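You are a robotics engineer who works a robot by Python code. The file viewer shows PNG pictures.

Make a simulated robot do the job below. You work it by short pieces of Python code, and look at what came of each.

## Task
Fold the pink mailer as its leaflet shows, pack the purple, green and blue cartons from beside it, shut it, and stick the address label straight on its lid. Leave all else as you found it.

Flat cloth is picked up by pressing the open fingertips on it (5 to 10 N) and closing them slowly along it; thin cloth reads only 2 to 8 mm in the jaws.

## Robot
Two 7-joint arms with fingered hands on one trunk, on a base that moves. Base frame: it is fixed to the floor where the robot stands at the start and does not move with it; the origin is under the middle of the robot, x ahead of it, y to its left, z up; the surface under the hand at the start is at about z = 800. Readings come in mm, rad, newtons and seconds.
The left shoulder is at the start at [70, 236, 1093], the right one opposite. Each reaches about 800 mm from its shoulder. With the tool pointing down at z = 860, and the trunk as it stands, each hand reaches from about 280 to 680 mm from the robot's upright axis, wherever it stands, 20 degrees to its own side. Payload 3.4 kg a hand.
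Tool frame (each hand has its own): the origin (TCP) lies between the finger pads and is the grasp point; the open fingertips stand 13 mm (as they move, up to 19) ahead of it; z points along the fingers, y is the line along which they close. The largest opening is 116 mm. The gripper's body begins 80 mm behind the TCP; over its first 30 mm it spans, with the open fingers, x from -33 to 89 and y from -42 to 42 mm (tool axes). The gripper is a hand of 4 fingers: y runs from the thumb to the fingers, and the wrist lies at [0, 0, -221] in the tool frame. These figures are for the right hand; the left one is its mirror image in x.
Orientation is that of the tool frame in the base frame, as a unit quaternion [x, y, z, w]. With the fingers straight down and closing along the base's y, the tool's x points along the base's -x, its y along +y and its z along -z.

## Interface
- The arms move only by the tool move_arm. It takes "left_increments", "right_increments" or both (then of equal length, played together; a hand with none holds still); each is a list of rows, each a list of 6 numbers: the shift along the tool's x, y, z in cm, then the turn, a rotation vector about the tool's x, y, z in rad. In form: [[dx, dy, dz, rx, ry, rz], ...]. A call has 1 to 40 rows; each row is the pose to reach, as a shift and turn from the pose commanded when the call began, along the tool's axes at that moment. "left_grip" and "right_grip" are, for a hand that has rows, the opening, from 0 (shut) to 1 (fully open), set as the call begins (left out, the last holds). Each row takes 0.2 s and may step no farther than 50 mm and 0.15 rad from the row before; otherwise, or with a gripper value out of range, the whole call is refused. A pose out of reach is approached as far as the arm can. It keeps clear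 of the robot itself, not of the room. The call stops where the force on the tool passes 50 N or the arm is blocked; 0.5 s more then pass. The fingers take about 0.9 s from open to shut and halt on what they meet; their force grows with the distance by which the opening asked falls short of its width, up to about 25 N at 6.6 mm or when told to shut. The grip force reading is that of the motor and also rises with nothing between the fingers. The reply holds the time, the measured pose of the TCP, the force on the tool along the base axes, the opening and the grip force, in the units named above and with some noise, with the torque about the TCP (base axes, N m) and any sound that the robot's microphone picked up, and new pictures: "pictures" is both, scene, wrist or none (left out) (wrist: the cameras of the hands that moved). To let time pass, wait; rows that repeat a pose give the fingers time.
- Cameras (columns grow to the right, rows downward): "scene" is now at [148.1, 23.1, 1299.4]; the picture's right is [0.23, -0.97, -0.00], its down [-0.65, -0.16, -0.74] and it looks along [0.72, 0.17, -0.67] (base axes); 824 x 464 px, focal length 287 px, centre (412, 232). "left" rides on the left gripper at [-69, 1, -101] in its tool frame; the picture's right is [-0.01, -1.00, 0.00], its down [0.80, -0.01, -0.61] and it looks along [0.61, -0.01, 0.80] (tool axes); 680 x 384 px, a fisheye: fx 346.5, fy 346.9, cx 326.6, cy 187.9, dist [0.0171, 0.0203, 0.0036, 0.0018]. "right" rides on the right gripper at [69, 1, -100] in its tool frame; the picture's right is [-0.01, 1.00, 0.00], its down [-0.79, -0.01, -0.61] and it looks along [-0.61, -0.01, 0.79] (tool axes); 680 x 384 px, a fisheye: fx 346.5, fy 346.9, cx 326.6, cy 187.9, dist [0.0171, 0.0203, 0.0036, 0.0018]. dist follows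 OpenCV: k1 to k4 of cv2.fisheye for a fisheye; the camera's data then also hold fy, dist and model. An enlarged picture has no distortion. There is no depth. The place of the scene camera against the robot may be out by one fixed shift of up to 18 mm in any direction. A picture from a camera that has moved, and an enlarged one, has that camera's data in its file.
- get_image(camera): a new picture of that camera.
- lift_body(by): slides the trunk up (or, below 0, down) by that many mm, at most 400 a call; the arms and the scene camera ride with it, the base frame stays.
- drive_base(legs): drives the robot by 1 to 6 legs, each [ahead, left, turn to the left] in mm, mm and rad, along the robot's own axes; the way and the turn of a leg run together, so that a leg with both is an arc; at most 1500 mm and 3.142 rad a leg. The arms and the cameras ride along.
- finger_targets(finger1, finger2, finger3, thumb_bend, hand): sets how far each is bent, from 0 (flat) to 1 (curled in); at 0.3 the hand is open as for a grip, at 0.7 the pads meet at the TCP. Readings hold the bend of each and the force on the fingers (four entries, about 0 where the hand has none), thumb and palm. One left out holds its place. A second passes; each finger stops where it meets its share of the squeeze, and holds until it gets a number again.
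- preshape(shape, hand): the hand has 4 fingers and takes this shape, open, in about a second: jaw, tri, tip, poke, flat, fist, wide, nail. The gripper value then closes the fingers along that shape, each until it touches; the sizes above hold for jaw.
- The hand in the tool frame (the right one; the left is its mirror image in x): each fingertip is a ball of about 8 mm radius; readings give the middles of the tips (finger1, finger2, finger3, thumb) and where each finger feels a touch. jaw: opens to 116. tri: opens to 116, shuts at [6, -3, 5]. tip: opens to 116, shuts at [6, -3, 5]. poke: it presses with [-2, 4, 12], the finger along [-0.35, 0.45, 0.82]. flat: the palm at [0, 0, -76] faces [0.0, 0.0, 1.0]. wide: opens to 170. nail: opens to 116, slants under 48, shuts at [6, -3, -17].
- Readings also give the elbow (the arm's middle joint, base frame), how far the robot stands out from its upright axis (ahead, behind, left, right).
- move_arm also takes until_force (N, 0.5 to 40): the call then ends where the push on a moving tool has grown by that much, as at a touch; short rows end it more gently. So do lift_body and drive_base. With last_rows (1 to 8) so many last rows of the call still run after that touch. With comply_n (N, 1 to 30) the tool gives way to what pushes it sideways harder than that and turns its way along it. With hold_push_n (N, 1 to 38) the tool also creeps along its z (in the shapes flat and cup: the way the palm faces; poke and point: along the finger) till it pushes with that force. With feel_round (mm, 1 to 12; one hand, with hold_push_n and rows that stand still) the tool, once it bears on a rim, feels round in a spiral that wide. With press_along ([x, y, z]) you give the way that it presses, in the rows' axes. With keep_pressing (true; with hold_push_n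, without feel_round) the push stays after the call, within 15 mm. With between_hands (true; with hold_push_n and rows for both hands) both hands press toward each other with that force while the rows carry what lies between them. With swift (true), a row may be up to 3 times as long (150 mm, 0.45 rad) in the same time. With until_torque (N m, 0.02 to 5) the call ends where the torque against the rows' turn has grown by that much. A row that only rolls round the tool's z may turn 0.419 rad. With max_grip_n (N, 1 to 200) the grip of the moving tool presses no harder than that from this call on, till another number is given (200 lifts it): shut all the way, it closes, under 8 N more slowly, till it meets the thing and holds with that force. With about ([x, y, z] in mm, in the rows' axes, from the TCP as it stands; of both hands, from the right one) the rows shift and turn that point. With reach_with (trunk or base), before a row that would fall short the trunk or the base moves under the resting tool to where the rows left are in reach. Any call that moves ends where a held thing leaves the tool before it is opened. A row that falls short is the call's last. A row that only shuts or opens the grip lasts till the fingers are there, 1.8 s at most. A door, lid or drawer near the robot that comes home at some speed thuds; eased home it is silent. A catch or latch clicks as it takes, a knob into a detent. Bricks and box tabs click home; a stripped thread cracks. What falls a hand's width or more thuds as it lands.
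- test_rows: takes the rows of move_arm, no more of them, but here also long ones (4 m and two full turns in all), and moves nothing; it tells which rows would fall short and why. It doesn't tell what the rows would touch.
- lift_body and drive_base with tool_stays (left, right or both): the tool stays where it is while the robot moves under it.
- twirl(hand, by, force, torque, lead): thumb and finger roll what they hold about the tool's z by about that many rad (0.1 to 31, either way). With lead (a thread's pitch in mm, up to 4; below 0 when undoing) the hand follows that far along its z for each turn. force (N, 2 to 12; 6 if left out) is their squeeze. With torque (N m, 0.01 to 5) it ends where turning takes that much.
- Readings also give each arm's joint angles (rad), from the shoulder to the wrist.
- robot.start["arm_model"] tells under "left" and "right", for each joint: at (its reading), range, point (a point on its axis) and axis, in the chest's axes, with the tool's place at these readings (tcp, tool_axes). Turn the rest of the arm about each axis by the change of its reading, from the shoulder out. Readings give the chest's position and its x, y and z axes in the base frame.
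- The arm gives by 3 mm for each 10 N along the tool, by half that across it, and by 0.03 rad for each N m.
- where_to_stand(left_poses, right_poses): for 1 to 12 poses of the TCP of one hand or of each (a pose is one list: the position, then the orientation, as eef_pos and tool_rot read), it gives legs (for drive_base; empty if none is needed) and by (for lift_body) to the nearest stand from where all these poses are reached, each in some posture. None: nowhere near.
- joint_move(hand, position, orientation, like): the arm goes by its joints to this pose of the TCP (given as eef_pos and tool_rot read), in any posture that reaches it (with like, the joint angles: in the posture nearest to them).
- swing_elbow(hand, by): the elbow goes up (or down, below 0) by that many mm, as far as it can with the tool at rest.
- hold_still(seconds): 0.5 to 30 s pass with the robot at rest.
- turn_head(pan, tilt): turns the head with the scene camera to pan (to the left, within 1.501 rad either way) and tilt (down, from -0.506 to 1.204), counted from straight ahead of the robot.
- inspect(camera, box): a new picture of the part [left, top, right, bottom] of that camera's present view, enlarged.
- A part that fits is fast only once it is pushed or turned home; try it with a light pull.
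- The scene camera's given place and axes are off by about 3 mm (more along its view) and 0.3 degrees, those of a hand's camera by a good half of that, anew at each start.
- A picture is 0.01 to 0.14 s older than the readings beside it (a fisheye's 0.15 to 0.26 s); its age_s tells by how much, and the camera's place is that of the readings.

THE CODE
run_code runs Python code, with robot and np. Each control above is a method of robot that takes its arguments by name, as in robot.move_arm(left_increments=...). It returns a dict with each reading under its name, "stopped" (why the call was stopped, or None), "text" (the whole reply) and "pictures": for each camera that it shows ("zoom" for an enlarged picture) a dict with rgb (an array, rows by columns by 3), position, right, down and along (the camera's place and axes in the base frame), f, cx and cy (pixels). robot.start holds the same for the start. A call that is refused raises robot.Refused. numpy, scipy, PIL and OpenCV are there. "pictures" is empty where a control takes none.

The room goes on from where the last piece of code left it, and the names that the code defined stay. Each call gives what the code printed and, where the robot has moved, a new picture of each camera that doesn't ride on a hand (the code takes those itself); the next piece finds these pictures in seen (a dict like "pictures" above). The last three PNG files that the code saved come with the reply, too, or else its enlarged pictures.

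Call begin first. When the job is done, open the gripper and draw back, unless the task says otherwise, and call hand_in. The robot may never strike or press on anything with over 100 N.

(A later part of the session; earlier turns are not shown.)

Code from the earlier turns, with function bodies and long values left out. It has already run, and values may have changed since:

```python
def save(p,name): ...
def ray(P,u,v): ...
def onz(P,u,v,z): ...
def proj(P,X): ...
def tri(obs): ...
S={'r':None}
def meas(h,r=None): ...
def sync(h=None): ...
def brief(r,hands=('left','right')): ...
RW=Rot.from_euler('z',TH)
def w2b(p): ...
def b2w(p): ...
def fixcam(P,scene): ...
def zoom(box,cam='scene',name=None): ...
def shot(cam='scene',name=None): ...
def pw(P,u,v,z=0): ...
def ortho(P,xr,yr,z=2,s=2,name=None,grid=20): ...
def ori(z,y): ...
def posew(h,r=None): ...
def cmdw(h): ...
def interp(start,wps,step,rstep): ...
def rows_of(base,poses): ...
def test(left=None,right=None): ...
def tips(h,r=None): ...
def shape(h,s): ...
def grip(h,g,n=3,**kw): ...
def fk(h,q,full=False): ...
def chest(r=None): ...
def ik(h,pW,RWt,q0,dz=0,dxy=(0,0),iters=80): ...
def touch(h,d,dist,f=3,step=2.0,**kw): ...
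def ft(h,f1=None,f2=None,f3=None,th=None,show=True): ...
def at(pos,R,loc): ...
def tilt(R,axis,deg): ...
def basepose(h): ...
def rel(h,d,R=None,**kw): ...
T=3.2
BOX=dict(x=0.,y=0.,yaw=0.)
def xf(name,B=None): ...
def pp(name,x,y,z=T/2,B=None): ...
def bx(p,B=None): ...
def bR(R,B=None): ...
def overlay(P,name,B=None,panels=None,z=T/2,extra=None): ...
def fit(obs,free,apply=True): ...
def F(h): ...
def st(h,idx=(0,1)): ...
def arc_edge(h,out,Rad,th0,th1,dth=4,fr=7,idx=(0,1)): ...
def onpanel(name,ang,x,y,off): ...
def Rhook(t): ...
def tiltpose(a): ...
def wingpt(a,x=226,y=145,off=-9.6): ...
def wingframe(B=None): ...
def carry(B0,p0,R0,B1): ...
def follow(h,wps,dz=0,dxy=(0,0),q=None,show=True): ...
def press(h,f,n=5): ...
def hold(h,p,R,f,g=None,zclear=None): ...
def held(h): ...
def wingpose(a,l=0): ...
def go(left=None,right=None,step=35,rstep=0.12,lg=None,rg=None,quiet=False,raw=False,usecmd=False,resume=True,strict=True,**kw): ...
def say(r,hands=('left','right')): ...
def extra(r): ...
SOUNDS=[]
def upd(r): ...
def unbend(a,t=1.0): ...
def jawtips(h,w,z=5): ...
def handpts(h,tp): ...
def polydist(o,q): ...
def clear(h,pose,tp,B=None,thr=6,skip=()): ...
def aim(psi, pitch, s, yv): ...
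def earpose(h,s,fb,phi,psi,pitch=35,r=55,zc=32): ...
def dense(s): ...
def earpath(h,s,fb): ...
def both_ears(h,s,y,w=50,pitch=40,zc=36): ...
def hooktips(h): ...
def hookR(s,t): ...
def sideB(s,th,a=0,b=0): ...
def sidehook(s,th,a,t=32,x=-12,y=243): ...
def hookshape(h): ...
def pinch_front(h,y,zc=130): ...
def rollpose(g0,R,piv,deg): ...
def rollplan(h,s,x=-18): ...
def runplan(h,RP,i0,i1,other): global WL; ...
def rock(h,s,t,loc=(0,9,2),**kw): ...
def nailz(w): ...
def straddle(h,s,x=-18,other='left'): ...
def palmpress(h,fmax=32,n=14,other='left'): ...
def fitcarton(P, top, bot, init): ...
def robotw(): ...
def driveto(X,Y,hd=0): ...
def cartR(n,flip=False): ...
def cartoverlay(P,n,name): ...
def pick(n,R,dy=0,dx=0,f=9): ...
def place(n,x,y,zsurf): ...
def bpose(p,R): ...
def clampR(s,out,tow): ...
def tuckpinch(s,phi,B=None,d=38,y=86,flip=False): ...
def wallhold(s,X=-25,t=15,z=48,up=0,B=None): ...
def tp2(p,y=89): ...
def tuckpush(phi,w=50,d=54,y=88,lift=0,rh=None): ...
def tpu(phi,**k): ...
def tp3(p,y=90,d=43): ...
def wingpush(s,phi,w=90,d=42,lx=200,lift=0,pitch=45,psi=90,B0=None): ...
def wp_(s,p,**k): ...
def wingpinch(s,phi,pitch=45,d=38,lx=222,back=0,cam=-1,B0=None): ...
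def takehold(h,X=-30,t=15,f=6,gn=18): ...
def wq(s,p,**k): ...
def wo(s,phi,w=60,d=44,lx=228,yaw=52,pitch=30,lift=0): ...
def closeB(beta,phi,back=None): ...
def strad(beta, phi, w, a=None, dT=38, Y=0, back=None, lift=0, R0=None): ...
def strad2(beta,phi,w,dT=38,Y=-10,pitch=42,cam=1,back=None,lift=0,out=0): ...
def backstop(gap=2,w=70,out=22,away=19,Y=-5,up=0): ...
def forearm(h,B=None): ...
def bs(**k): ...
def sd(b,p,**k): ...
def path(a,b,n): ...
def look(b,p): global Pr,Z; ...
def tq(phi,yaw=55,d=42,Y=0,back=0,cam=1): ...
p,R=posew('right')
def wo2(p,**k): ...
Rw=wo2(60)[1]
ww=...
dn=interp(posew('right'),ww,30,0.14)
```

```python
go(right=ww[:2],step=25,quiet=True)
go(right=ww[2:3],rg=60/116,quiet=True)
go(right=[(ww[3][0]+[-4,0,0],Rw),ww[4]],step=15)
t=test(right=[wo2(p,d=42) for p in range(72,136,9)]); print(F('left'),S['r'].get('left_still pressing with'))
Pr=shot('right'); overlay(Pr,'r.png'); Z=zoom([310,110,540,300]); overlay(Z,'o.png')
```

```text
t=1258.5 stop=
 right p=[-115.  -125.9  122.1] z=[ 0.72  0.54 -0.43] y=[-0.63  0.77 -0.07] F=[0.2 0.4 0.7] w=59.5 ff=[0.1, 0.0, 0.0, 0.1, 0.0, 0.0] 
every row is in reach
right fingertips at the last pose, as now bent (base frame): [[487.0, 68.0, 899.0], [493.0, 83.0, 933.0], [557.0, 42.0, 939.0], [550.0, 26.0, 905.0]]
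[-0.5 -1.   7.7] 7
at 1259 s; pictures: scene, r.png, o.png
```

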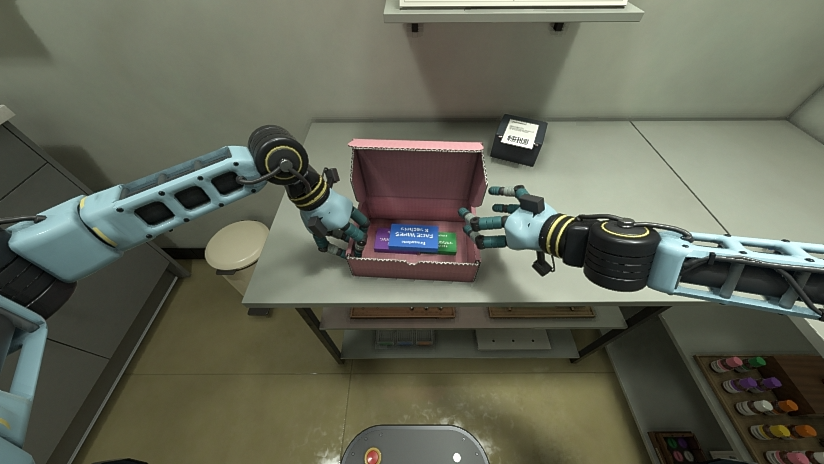

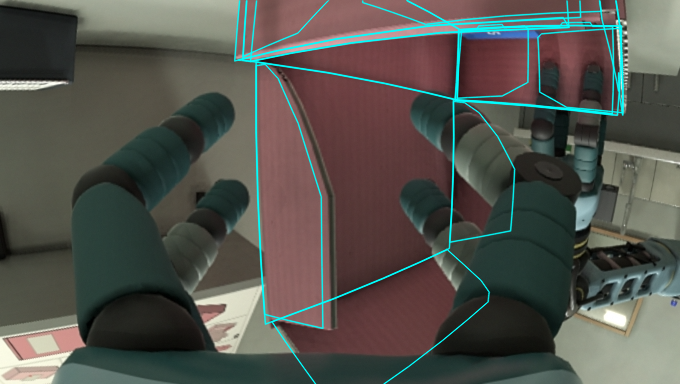

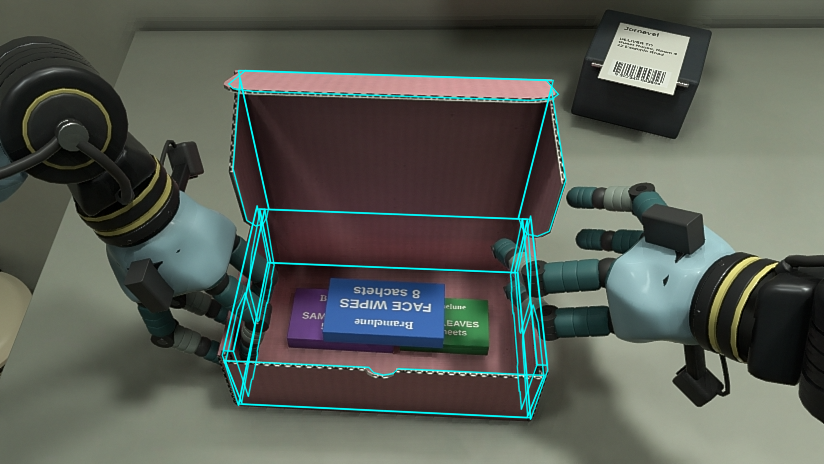

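```python
r=go(right=[wo2(p,d=42) for p in list(range(72,131,10))+[136]],step=9,usecmd=True); print('FL',F('left'))
upd(robot.hold_still(seconds=4))
Z=zoom([310,110,540,300]); overlay(Z,'o2.png',dict(BOX,wingR=125))
r=go(right=[wo2(p) for p in range(120,59,-12)],step=12,usecmd=True,quiet=True)
B=dict(BOX,wingR=90)
Z=zoom([310,110,540,300]); overlay(Z,'o.png',B); Pr=shot('right'); overlay(Pr,'r.png',B)
```

```text
t=1260.9 stop=
 right p=[-115.1  -70.6  122. ] z=[ 0.72  0.54 -0.43] y=[-0.63  0.78 -0.07] F=[-0.2 -1.5  0.3] w=59.5 ff=[0.1, 0.0, 2.2, 0.1, 0.0, 0.0] [None, None, [-23.6, -42.0, 12.7], None]
FL [0.4 3.9 7.5]
at 1266 s; pictures: scene, o2.png, o.png, r.png
```

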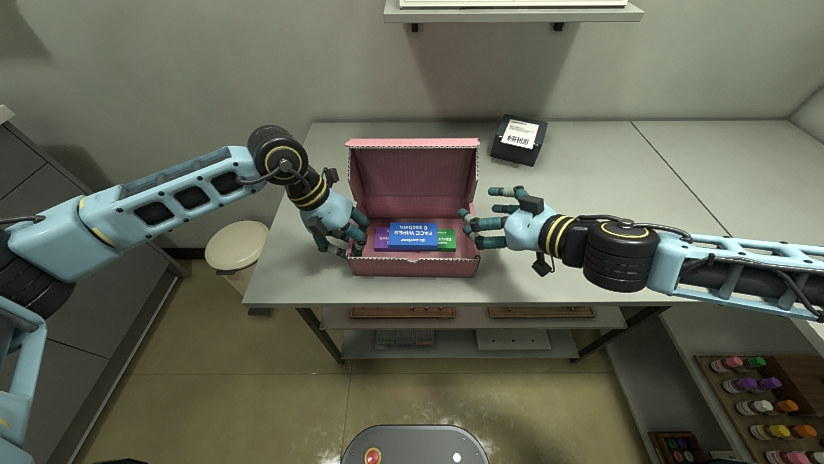

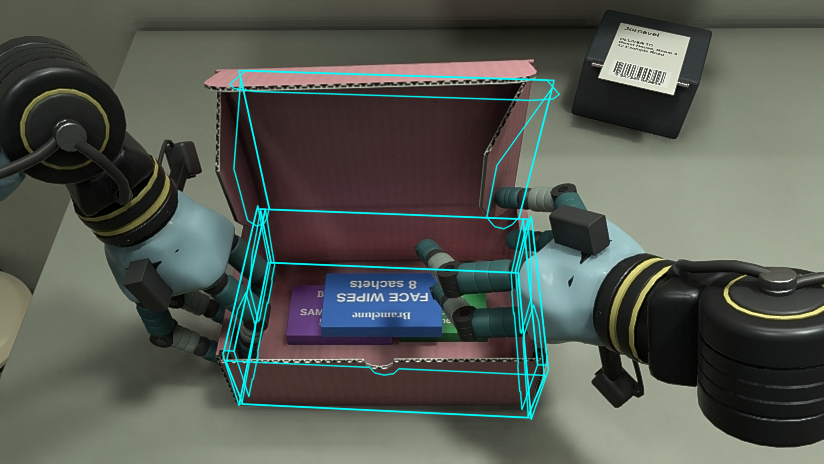

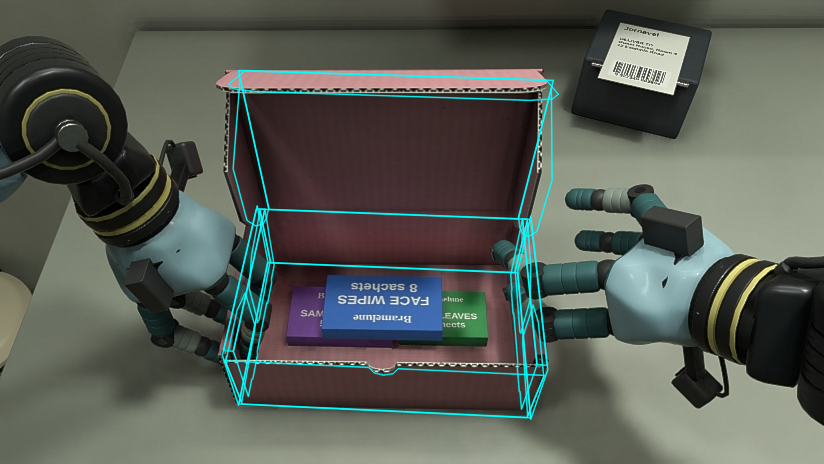

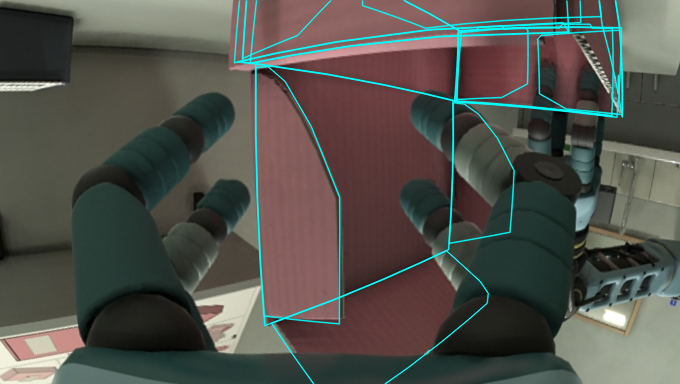

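```python
p,R=posew('right'); ww=[(p+[-6,-30,15],R),(np.array([-115,-215,175]),R)]
t=test(right=interp(posew('right'),ww,30,0.14)); go(right=ww,quiet=True,step=20)
grip('left',0.38,n=4); sync('left')
p,R=posew('left'); go(left=[(p-R.apply([0,0,80]),R),(np.array([-150,230,160]),R)],quiet=True)
Z=zoom([320,115,520,295],name='z0.png'); overlay(Z,'o.png',dict(BOX,wingR=92))
print(S['r']['right_joint angles'])
```

```text
every row is in reach
right fingertips at the last pose, as now bent (base frame): [[532.0, -68.0, 953.0], [537.0, -53.0, 987.0], [602.0, -93.0, 992.0], [594.0, -109.0, 959.0]]
[2.009, 1.651, -2.159, 2.375, 1.203, -0.377, -1.388]
at 1272 s; pictures: scene, z0.png, o.png
```

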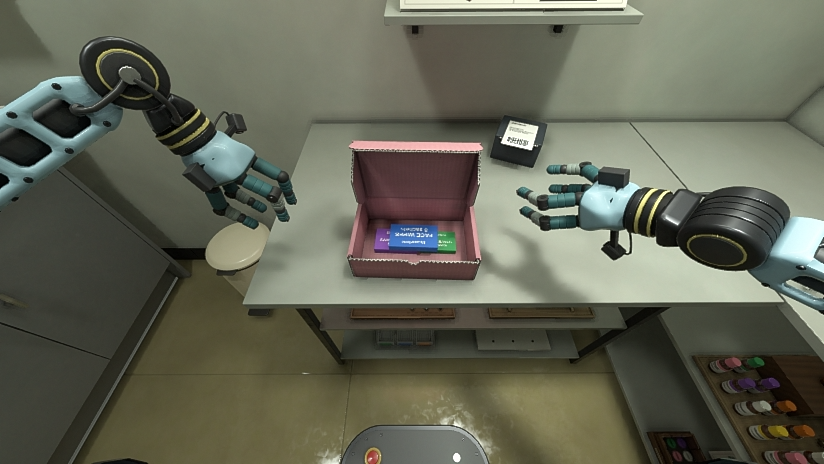

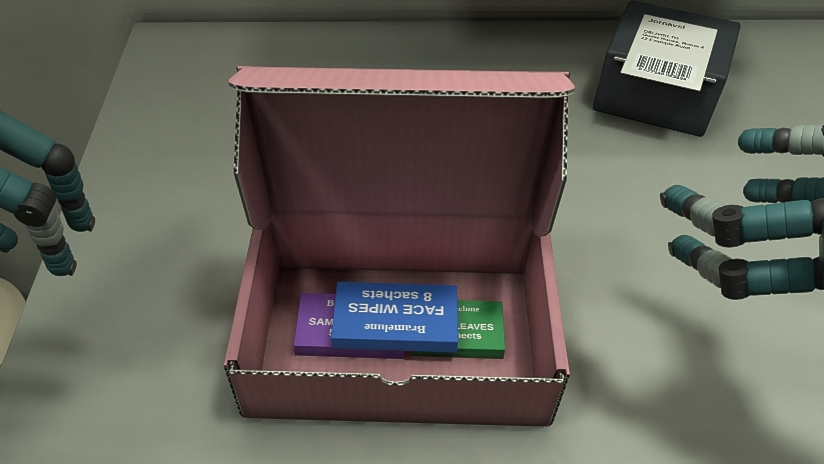

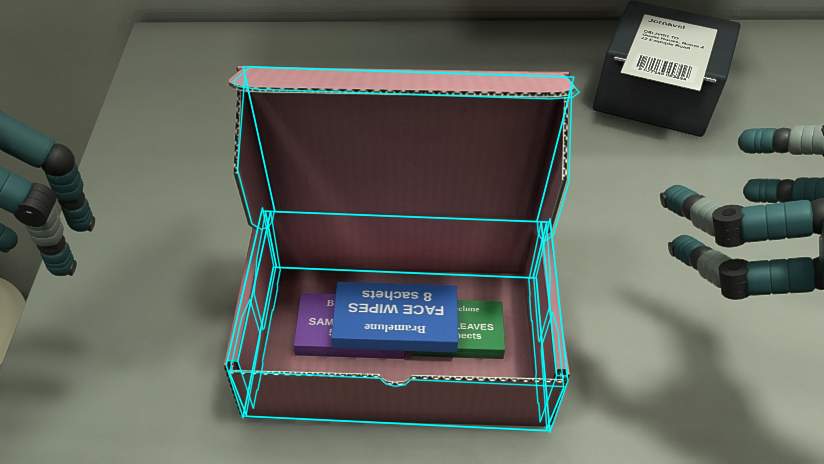

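```python
BOX['wingR']=92
obs=[(Z,'lid',(296.6,106.7),(238,68)),(Z,'lid',(296.6,-106.7),(569,74)),(Z,'wingL',(268,170),(237,171)),(Z,'wingL',(213,170),(252,228)),(Z,'wingR',(268,-170),(565,180)),(Z,'wingR',(213,-170),(549,235)),
(Z,'front',(-148.9,114.7),(228,371)),(Z,'front',(-148.9,-114.7),(564,381)),(Z,'base',(-76.1,114.7),(245,415)),(Z,'base',(-76.1,-114.7),(548,423)),(Z,'tuck',(363.3,82),(253,88)),(Z,'tuck',(363.3,-82),(548,94)),(Z,'back',(148.9,-106.7),(533,217)),(Z,'back',(148.9,106.7),(273,212))]
fit(obs,['x','y','yaw','lid','tuck','wingR','wingL','back','front'])
p,R=posew('right'); ww=[(np.array([-90,-330,260]),R),(np.array([-90,-420,300]),R)]
t=test(right=interp(posew('right'),ww,30,0.14)); go(right=ww,quiet=True)
Rt=aim(90,35,-1,'+x')
r=upd(robot.joint_move(hand='right',position=[float(a) for a in w2b(np.array([-90,-400,300.]))],orientation=[float(a) for a in (RW*Rt).as_quat()],like=[0.9,1.2,-0.8,1.6,-0.8,1.5,-2.5])); sync('right'); say(r,['right']); print(r['right_joint angles'])
def spine(s,X=-25,up=0,w=30,t=40,Y=116): 
    h='left' if s>0 else 'right'
    return at(bx([X,s*Y,76+7.5+up]),hookR(s,t),[0,-(w/2+8),5])
print([clear('left',spine(1,up=u),jawtips('left',30),thr=8) for u in (30,0)])
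Z=zoom([320,115,520,295]); overlay(Z,'o.png')
```

```text
{'x': -105.8, 'y': -5.9, 'yaw': -1.6, 'lid': 3.3, 'tuck': 57.6, 'wingR': 92.6, 'wingL': 92.9, 'back': 93.4, 'front': 84.5} res mm [ 0.3  0.6  0.2  1.   0.2  1.2 -0.3 -1.7 -0.1  0.2  0.2 -1.5  0.8  0.2 -0.3 -0.1  1.5 -0.1 -2.1  0.7  2.  -0.1 -0.5 -0.1 -0.2  1.  -1.7 -0.1]
every row is in reach
right fingertips at the last pose, as now bent (base frame): [[617.0, -255.0, 1078.0], [624.0, -241.0, 1113.0], [688.0, -281.0, 1118.0], [681.0, -297.0, 1084.0]]
t=1277.7 stop=
 right p=[ -88.9 -401.2  300.5] z=[ 0.03  0.82 -0.57] y=[ 1.   -0.03  0.  ] F=[-0.4 -0.7 -0.3] w=59.8 ff=[0.0, 0.1, 0.1, 0.0, 0.0, 0.0] 
[1.71, 1.007, -1.22, 0.707, -0.845, 2.018, -3.011]
['wingL/dist3:8', 'earFL/tip2:1 earFL/dist2:7 sideL/tip3:-1 sideL/tip2:-1 sideL/dist2:5 spineL/tip3:-1 spineL/tip2:-1 spineL/dist2:5 innerL/tip3:1 innerL/tip2:1 innerL/dist2:7']
at 1278 s; pictures: scene, o.png
```

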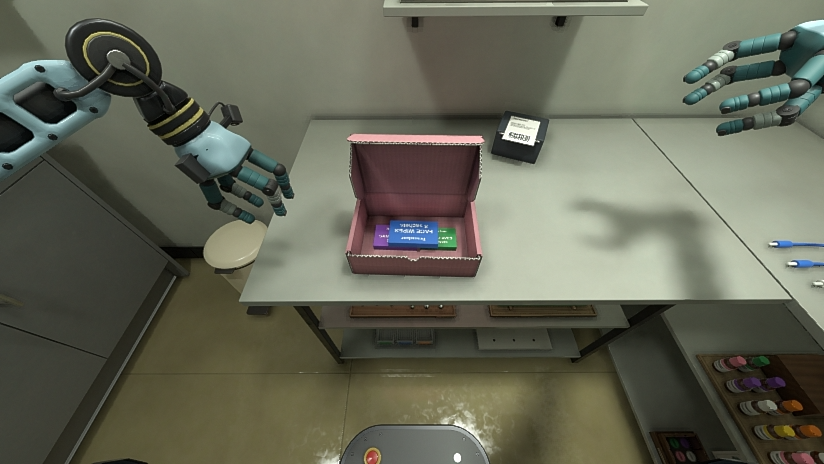

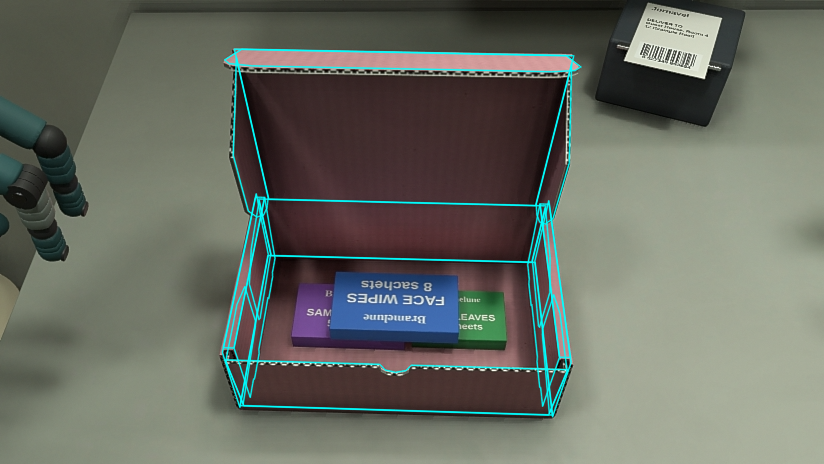

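```python
print(S['r']['chest position'])
go(left=[(spine(1,X=-28,up=22)[0]+[0,50,0],hookR(1,40)),spine(1,X=-28,up=18,Y=115.5)],lg=30/116,quiet=True)
r=go(left=[spine(1,X=-28,up=-8,Y=115.5)],step=1.5,until_force=10); print(tips('left'))
Z=zoom([320,170,440,290],name='z0.png')
go(left=[spine(1,X=-28,up=20),(spine(1,X=-28,up=30)[0]+[0,120,20],hookR(1,40))],step=20,quiet=True)
print(SOUNDS[-3:])
```

```text
[43.3, -37.1, 1098.4]
t=1283.4 stop=stopped in row 17 (left hand): the force on the tool changed by as much as was asked; the 
 left p=[-130.1  131.4   70.2] z=[-0.02 -0.65 -0.76] y=[ 0.02  0.76 -0.65] F=[-0.3 -3.1  7.4] w=27.4 ff=[0.0, 0.0, 3.6, 0.1, 2.8, 0.0] [None, None, [18.8, -17.8, 9.7], [-19.2, -18.1, 8.8]]
[[-110.9  140.8   58.8]
 [-149.   140.7   59.4]
 [-150.2  113.1   80.3]
 [-111.8  111.1   81.3]]
(resuming after: held thing left)
[(667.8, 'heard: click, click'), (773.5, 'heard: click, click'), (1207.3, 'heard: click, click')]
at 1287 s; pictures: scene, z0.png
```

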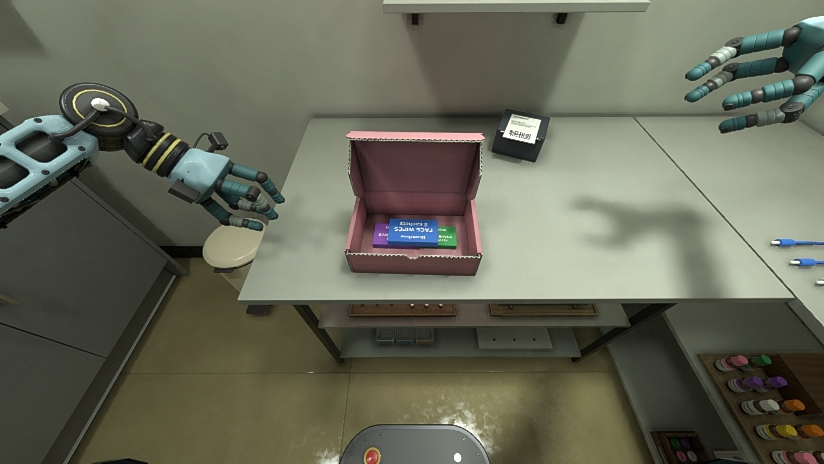

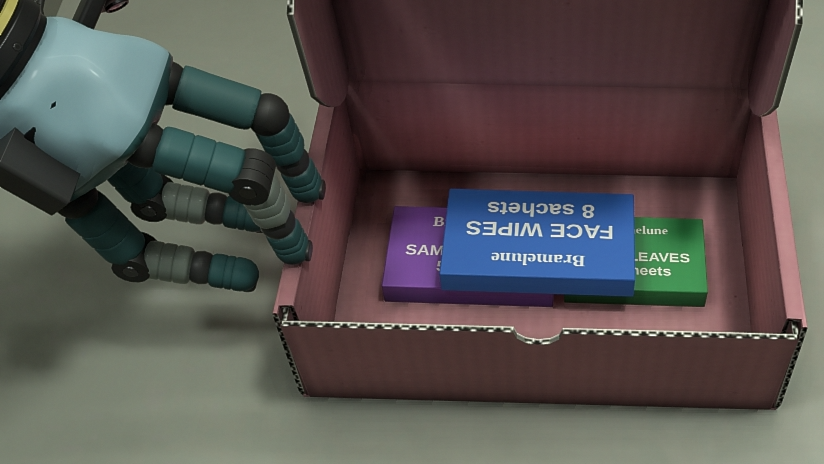

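```python
r=upd(robot.lift_body(by=float(1125-S['r']['chest position'][2]))); sync()
go(right=[(np.array([-140,-340,270]),aim(90,35,-1,'+x'))],quiet=True)
driveto(-525,-6,0); sync('left'); sync('right')
Z=zoom([315,150,525,335],name='z0.png'); overlay(Z,'o.png')
wl=[(bs(gap=24,up=34)[0]+[0,200,20],bs()[1]),bs(gap=22,up=32),bs(gap=10,up=3)]
t=test(left=interp(posew('left'),wl,35,0.14)); print([clear('left',w_,jawtips('left',44),thr=8) for w_ in interp(posew('left'),wl,35,0.14)])
print(posew('left')[0],posew('right')[0],S['r']['right_joint angles'])
```

```text
robot (array([-523.8,   -4.4]), np.float64(0.4870141258612002)) None
every row is in reach
left fingertips at the last pose, as now bent (base frame): [[635.0, 145.0, 825.0], [598.0, 141.0, 832.0], [607.0, 111.0, 865.0], [644.0, 114.0, 858.0]]
['', '', '', '', '', '', '', '', '', '', '']
[-56.8 254.6 152. ] [ -69.3 -336.5  269.5] [1.436, 1.374, -1.189, 1.435, -0.674, 1.644, -2.899]
at 1291 s; pictures: scene, z0.png, o.png
```

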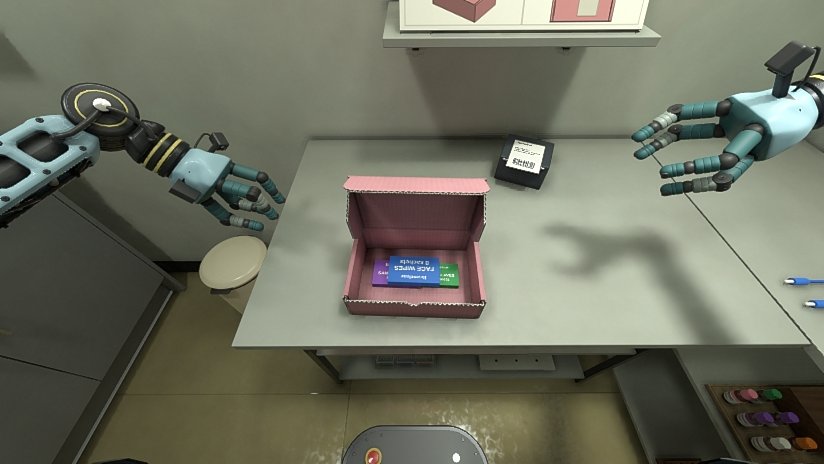

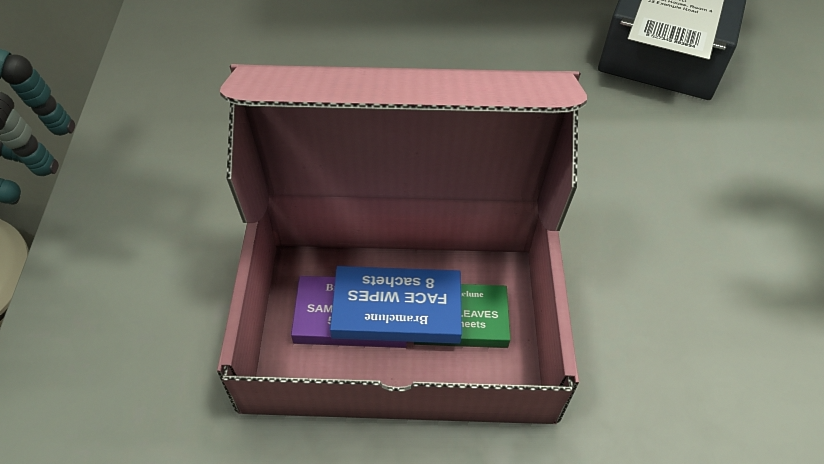

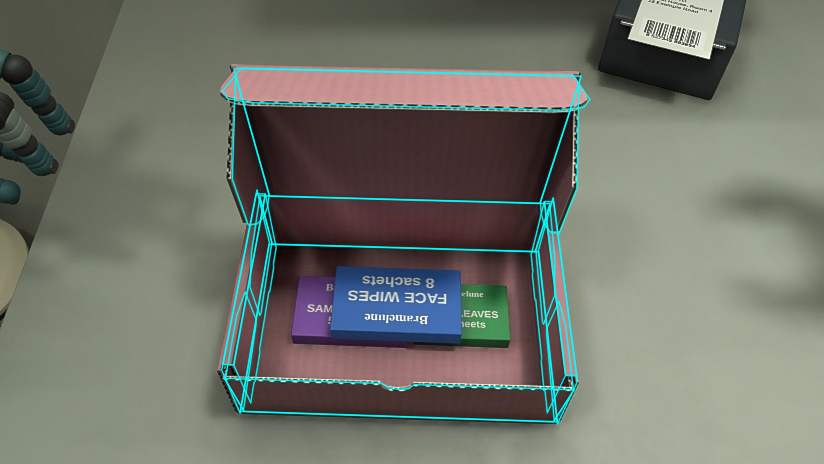

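```python
BOX.update(y=-5.2,lid=2.6)
go(left=wl[:2],lg=44/116,quiet=True); print(forearm('left'))
go(left=wl[2:],step=15,quiet=True); go(left=[bs(gap=2,up=1)],step=4); print(forearm('left'))
seq=[(84,58),(82,70),(80,80),(70,80),(60,80),(50,82),(42,90),(33,103),(26,104),(20,103)]
w=[sd(84,58,lift=28,out=140),sd(84,58,lift=22)]
print([clear('right',w_,jawtips('right',50),thr=8) for w_ in interp(posew('right'),w,35,0.14)], strad2(84,58,50)[2])
t=test(right=w+[sd(b,p) for b,p in seq])
go(right=w,rg=50/116,step=30)
t=test(right=[sd(b,p) for b,p in seq]); print(S['r']['right_joint angles'])
look(84,58)
```

```text
(array([-193.,  246.,  255.]), array([ 89., 121., 226.]), {'lid': 76, 'tuck': 80, 'wingL': 77, 'wingR': 271})
t=1294.9 stop=
 left p=[ -0.6 -25.   44.8] z=[-0.31 -0.67 -0.67] y=[ 0.02  0.7  -0.72] F=[-0.6 -0.   0.2] w=44.2 ff=[0.1, 0.0, 0.0, 0.1, 0.0, 0.1] 
(array([-202.,  267.,  236.]), array([ 68., 124., 193.]), {'lid': 74, 'tuck': 81, 'wingL': 74, 'wingR': 265})
['', '', '', '', '', '', '', '', '', '', '', ''] 26.55131535639981
every row is in reach
right fingertips at the last pose, as now bent (base frame): [[476.0, 108.0, 948.0], [496.0, 90.0, 921.0], [431.0, 72.0, 885.0], [411.0, 89.0, 913.0]]
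t=1298.8 stop=
 right p=[-29.7 -20.5 245.9] z=[-0.42  0.83 -0.37] y=[ 0.64 -0.02 -0.77] F=[-0.1  0.7 -0.8] w=50.3 ff=[0.0, 0.0, 0.1, 0.1, 0.1, 0.0] 
every row is in reach
right fingertips at the last pose, as now bent (base frame): [[472.0, 106.0, 947.0], [492.0, 90.0, 919.0], [436.0, 73.0, 888.0], [416.0, 89.0, 916.0]]
[1.473, 0.529, -1.377, 1.148, -0.534, 1.471, -2.026]
at 1299 s; pictures: scene, o.png, z0.png, r.png
```

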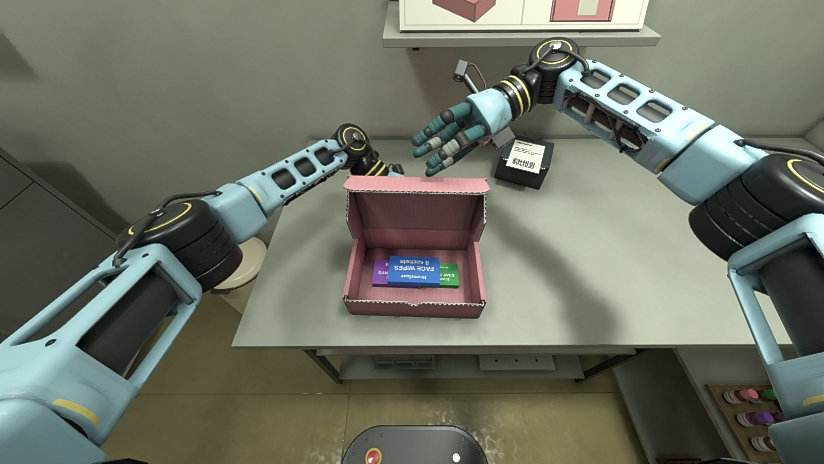

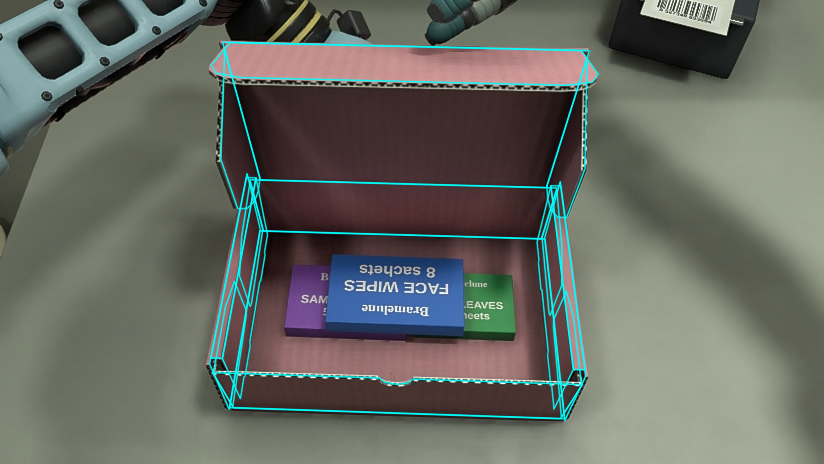

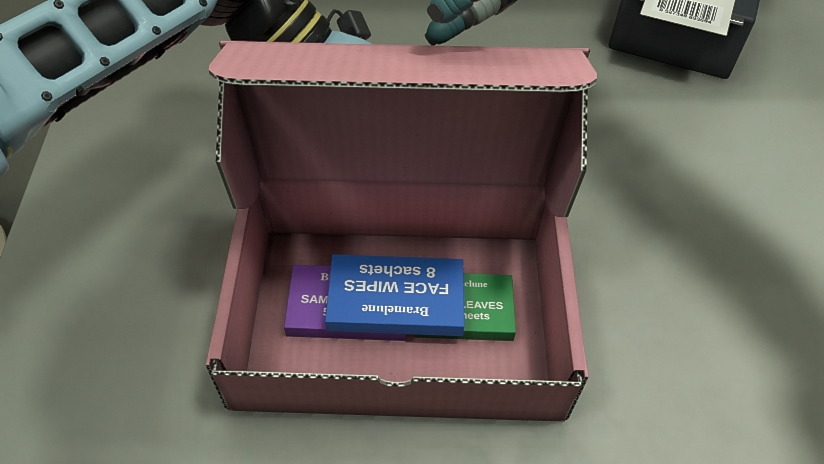

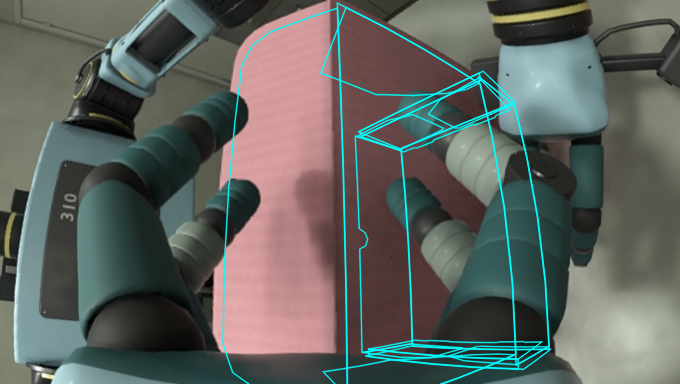

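```python
r=go(right=[sd(84,58,lift=6),sd(84,58)]+path((84,58),(80,80),4),step=7,usecmd=True,until_force=8)
for a,b in ((80,68),(68,61),(61,54)):
    r=go(right=path((a,80),(b,80),3),step=9,usecmd=True,until_force=5)
    if r['stopped'] or r['right_finger forces'][1]>3.2: break
print(b,'FL',F('left'))
look(b,80)
```

```text
t=1301.0 stop=
 right p=[-61.6 -20.3 225.8] z=[-0.32  0.83 -0.47] y=[ 0.8  -0.03 -0.59] F=[-0.7  0.8  2. ] w=50.5 ff=[0.0, 0.0, 2.1, 0.0, 0.0, 0.0] [None, None, [-23.6, -32.2, 8.6], None]
t=1303.0 stop=
 right p=[-93.  -20.8 215.7] z=[-0.21  0.83 -0.52] y=[ 0.91 -0.03 -0.42] F=[0.6 1.9 2.4] w=49.4 ff=[0.1, 0.1, 1.9, 0.0, 0.1, 0.0] [None, None, [-22.9, -27.0, 7.1], None]
t=1304.3 stop=
 right p=[-109.4  -19.9  209. ] z=[-0.15  0.82 -0.55] y=[ 0.95 -0.03 -0.3 ] F=[ 0.6 -0.5  2.1] w=50.2 ff=[0.1, 0.0, 1.9, 0.0, 0.0, 0.0] [None, None, [-22.6, -30.1, 7.3], None]
t=1305.7 stop=
 right p=[-125.2  -18.9  198.5] z=[-0.08  0.82 -0.57] y=[ 0.98 -0.03 -0.19] F=[-0.2 -0.7  1.7] w=50.2 ff=[0.0, 0.0, 1.9, 0.0, 0.0, 0.0] [None, None, [-23.2, -27.9, 8.1], None]
54 FL [-0.2 -0.2 -0.8]
at 1306 s; pictures: scene, o.png, z0.png, r.png
```

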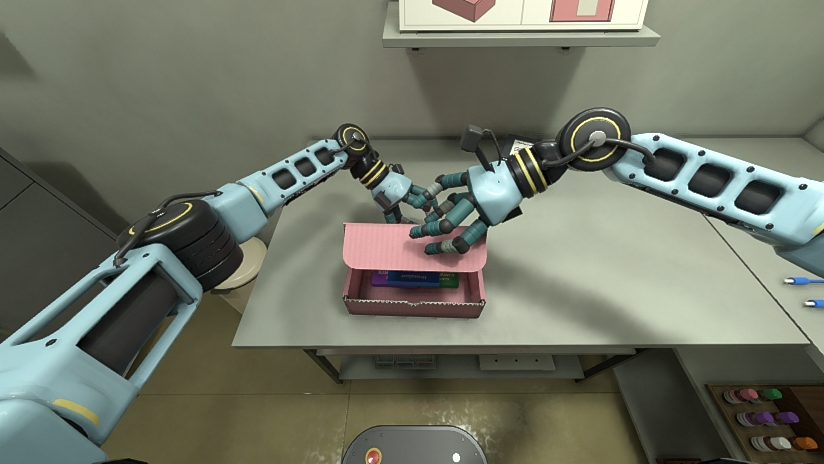

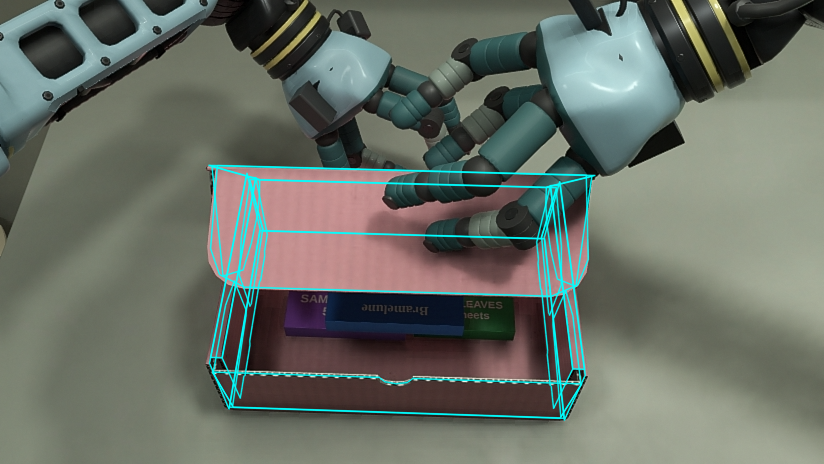

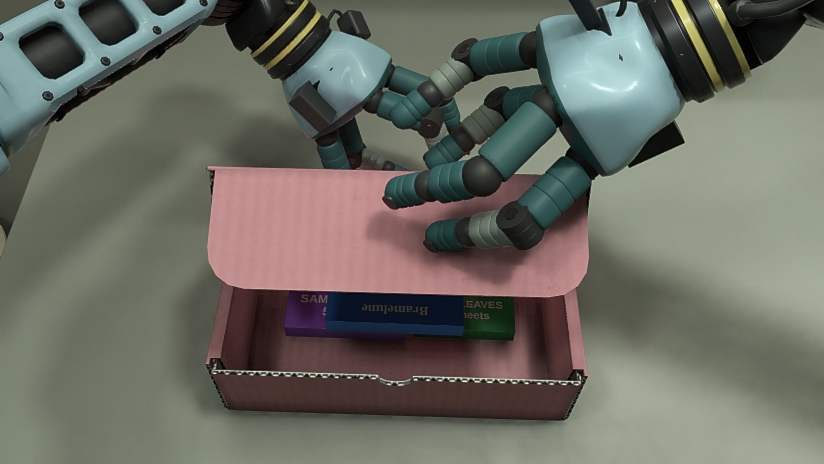

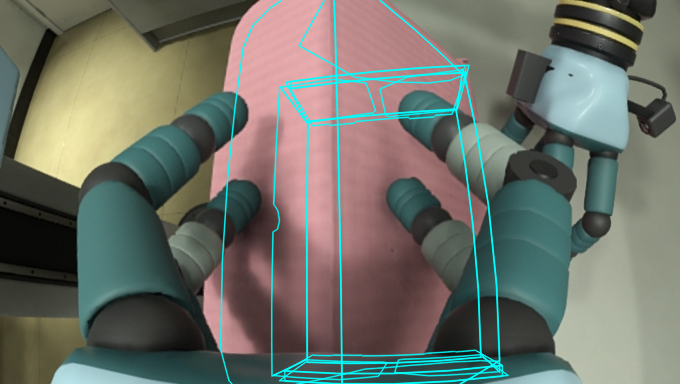

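```python
t=test(right=path((54,80),(42,82),3)+path((42,82),(31,104),5)+path((31,104),(20,103),3))
r=go(right=path((54,80),(42,82),4),step=9,usecmd=True,until_force=6)
if not r['stopped']: r=go(right=path((42,82),(31,104),6),step=9,usecmd=True,until_force=9)
print('FL',F('left'),S['r']['left_finger forces'])
B=closeB(31,104); print(pp('tuck',363.3,0,0,B).round(1),pp('front',-148.9,0,T,B).round(1))
look(31,104)
```

```text
every row is in reach
right fingertips at the last pose, as now bent (base frame): [[472.0, 106.0, 946.0], [492.0, 90.0, 918.0], [436.0, 73.0, 888.0], [416.0, 90.0, 915.0]]
t=1307.6 stop=
 right p=[-148.7  -19.3  175.6] z=[ 0.05  0.82 -0.57] y=[ 1.   -0.04  0.04] F=[-0.3 -0.1  1.9] w=50.3 ff=[0.1, 0.1, 2.0, 0.1, 0.1, 0.0] [None, None, [-23.2, -28.8, 6.9], None]
t=1309.4 stop=
 right p=[-157.1  -19.1  144.7] z=[ 0.19  0.82 -0.55] y=[ 0.96 -0.03  0.28] F=[-3.  -0.8  1.6] w=50.3 ff=[0.0, 0.0, 3.4, 0.1, 0.0, 0.1] [None, None, [-22.0, -29.8, 6.8], None]
FL [ 1.9 -0.3 -0.9] [0.0, 1.1, 0.3, 0.1, 0.0, 0.0]
[-181.6   -3.1   87. ] [-187.3   -2.9   74.2]
at 1310 s; pictures: scene, o.png, z0.png, r.png
```

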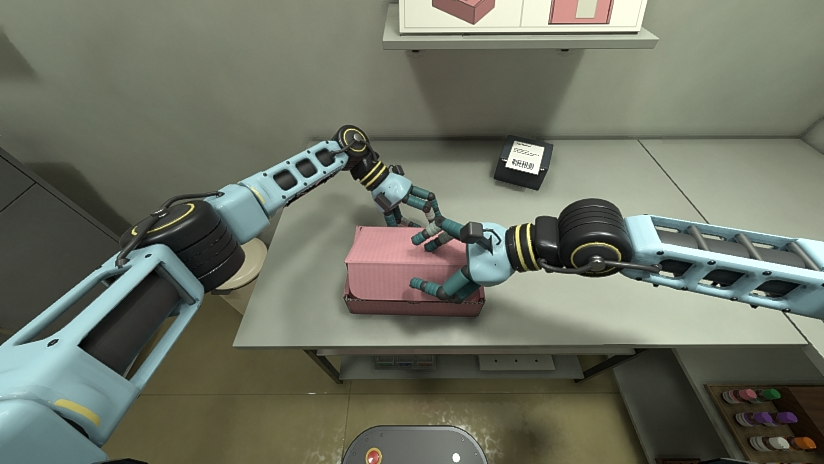

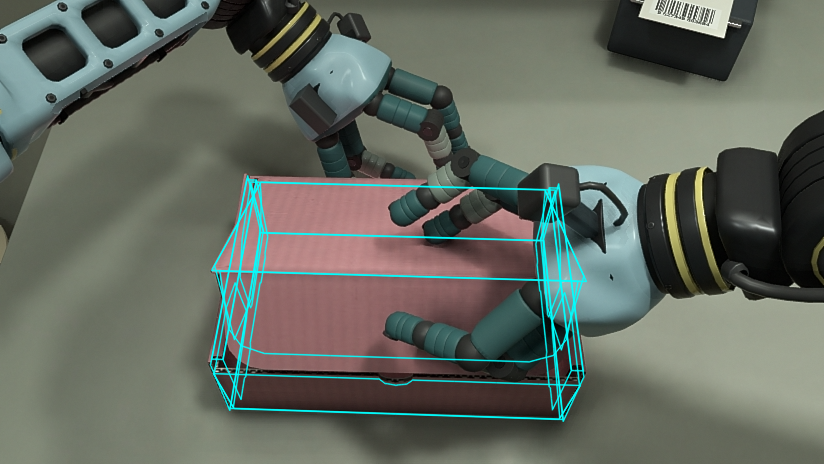

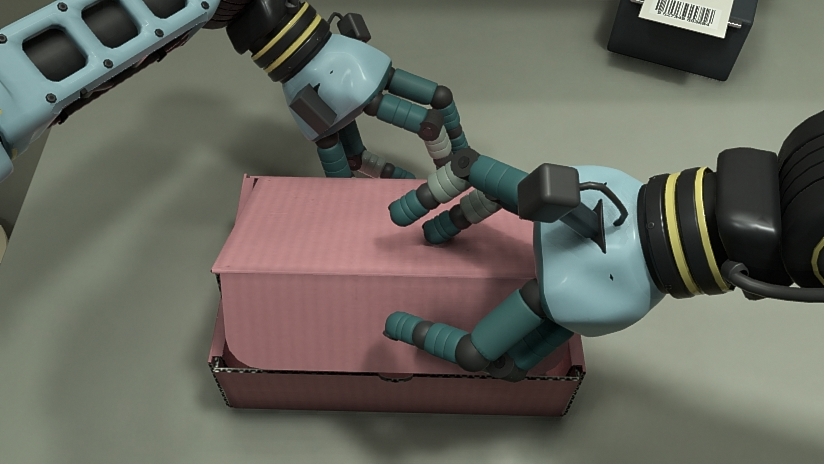

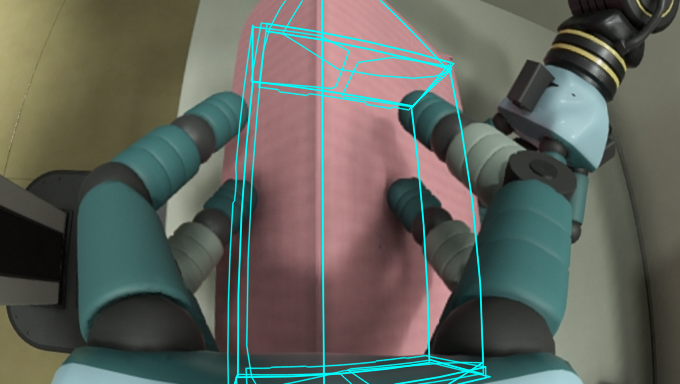

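```python
BK=dict(BOX); BOX.update(closeB(31,100))
Z3=zoom([335,265,425,320],name='z1.png')
obs=[(Z,'lid',(296.6,106.7),(214,272)),(Z,'front',(-148.9,114.7),(214,370)),(Z,'front',(-148.9,-114.7),(580,377)),(Z,'base',(-76.1,114.7),(232,405)),(Z,'base',(-76.1,-114.7),(561,413)),(Z,'tuck',(363.3,82),(264,367)),(Z,'back',(148.9,106.7),(258,180)),(Z,'lid',(296.6,-60),(508,277.5))]
fit(obs[:-1],['x','y','yaw','lid','tuck','back'])
print(180-BOX['back']-BOX['lid'],pp('tuck',363.3,0,0).round(1),pp('front',-148.9,0,T).round(1)); overlay(Z3,'o.png')
print(tips('right'))
for i in (1,2):
    for n in ('lid','tuck'):
        Rm,t=xf(n); print(i,n,(Rm.T@(tips('right')[i]-t)).round(1))
```

```text
{'x': -102.5, 'y': -4.9, 'yaw': -0.8, 'lid': 56.9, 'tuck': 93.2, 'back': 93.4} res mm [-0.7  0.3  0.4  0.3 -0.   0.5  2.1  0.5 -1.7 -0.6 -0.7 -0.2  0.7 -0.2]
29.699999999999996 [-190.2   -3.7   88.5] [-184.    -3.8   74.2]
[[-129.1   -5.6  167.5]
 [-120.3  -27.3  136.7]
 [-183.8  -25.5  116.5]
 [-191.8   -4.4  148.3]]
1 lid [257.3 -22.6  -8.4]
1 tuck [288.8 -22.6  41.4]
2 lid [302.6 -21.7  40.6]
2 tuck [335.2 -21.7  -6.5]
at 1310 s; pictures: z1.png, o.png
```

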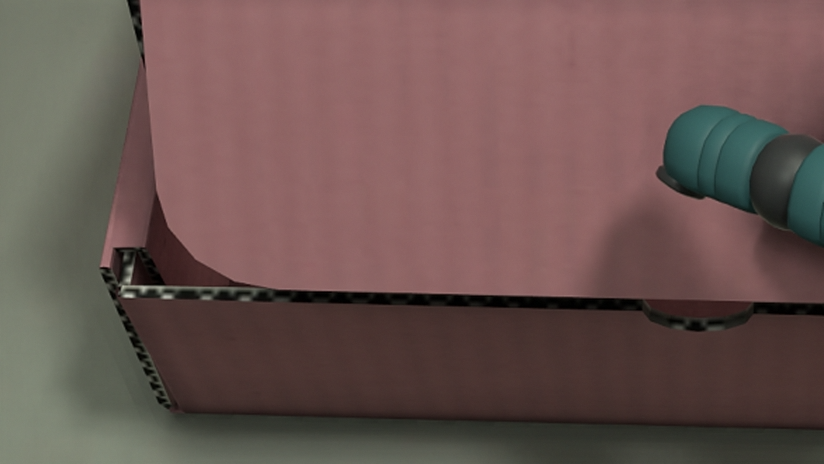

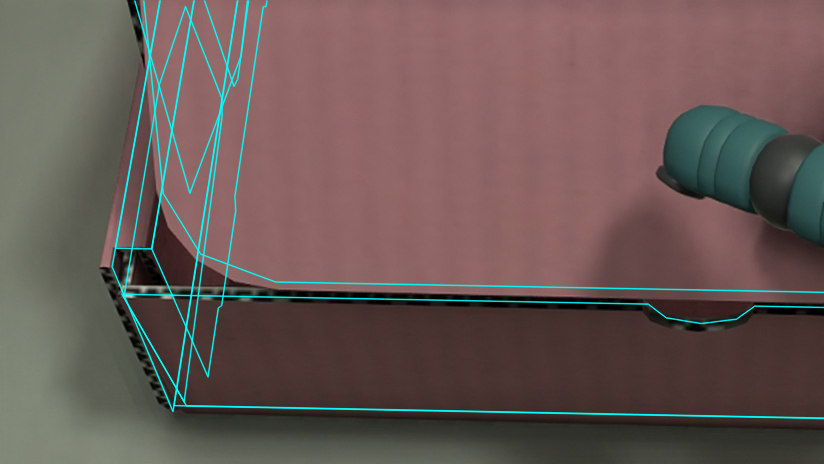

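```python
r=go(right=path((30,96),(29,108),3),step=5,usecmd=True,until_force=9)
print('FL',F('left'),S['r']['left_finger forces'])
BOX.update(closeB(29,104)); print(pp('tuck',363.3,0,0).round(1),pp('front',-148.9,0,T).round(1))
Z3=zoom([335,245,495,335],name='z1.png'); overlay(Z3,'o.png')
```

```text
t=1310.6 stop=
 right p=[-153.7  -18.7  138.7] z=[ 0.19  0.82 -0.54] y=[ 0.95 -0.02  0.31] F=[-3.2  0.4  1.8] w=50.2 ff=[0.0, 0.1, 3.9, 0.0, 0.2, 0.0] [None, None, [-21.6, -28.1, 7.7], None]
FL [1.9 0.1 0.6] [0.0, 1.9, 0.4, 0.0, 0.0, 0.1]
[-178.7   -3.8   81.9] [-184.    -3.8   74.2]
at 1311 s; pictures: scene, z1.png, o.png
```

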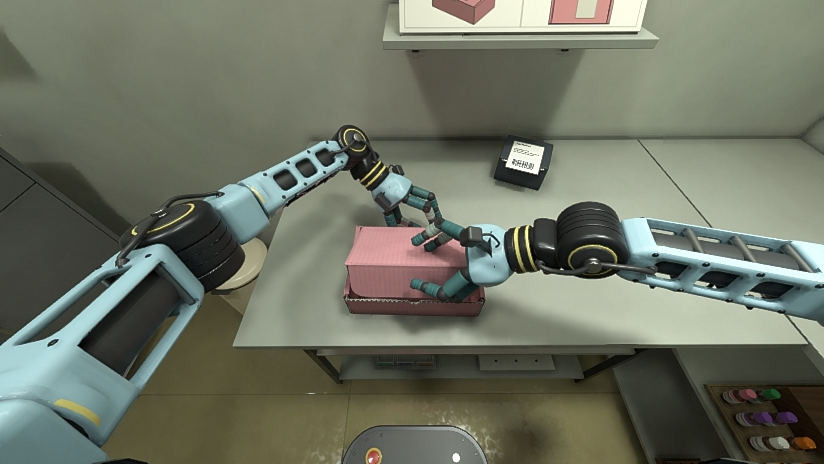

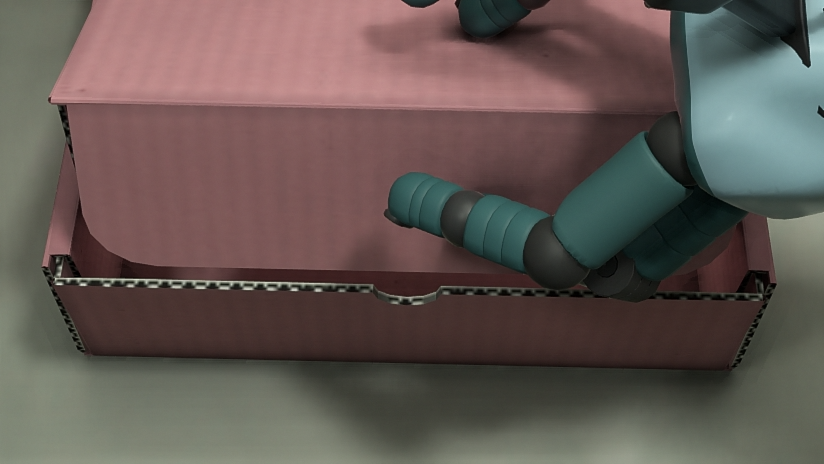

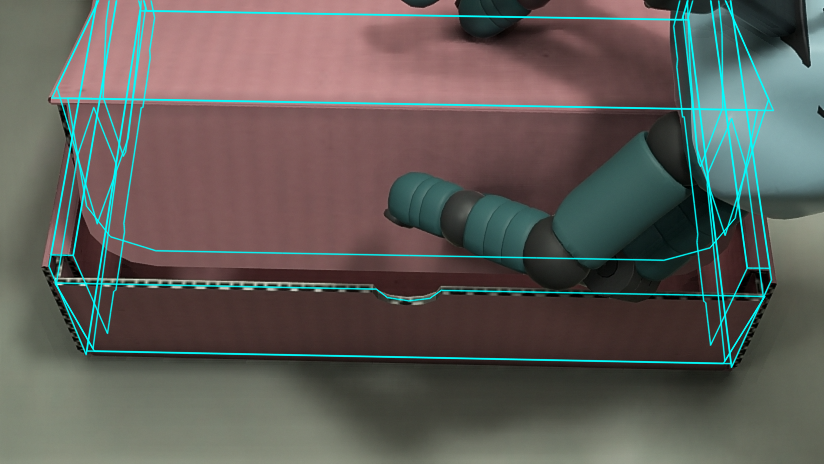

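```python
r=go(right=path((29,108),(27,110),1)+path((27,110),(22,109),3)+path((22,109),(19,104),2),step=5,usecmd=True,until_force=7)
print('FL',F('left'),S['r']['left_finger forces'])
BOX.update(closeB(19,100))
Z3=zoom([335,235,495,335],name='z1.png'); overlay(Z3,'o.png')
```

```text
t=1312.4 stop=
 right p=[-164.8  -19.4  117.6] z=[ 0.29  0.82 -0.5 ] y=[ 0.88 -0.02  0.48] F=[-2.3 -0.1  1.3] w=49.7 ff=[0.1, 0.1, 2.7, 0.0, 0.0, 0.0] [None, None, [-23.1, -27.6, 6.9], None]
FL [ 2.1 -0.4  0.2] [0.0, 2.4, 0.2, 0.1, 0.0, 0.1]
at 1312 s; pictures: scene, z1.png, o.png
```

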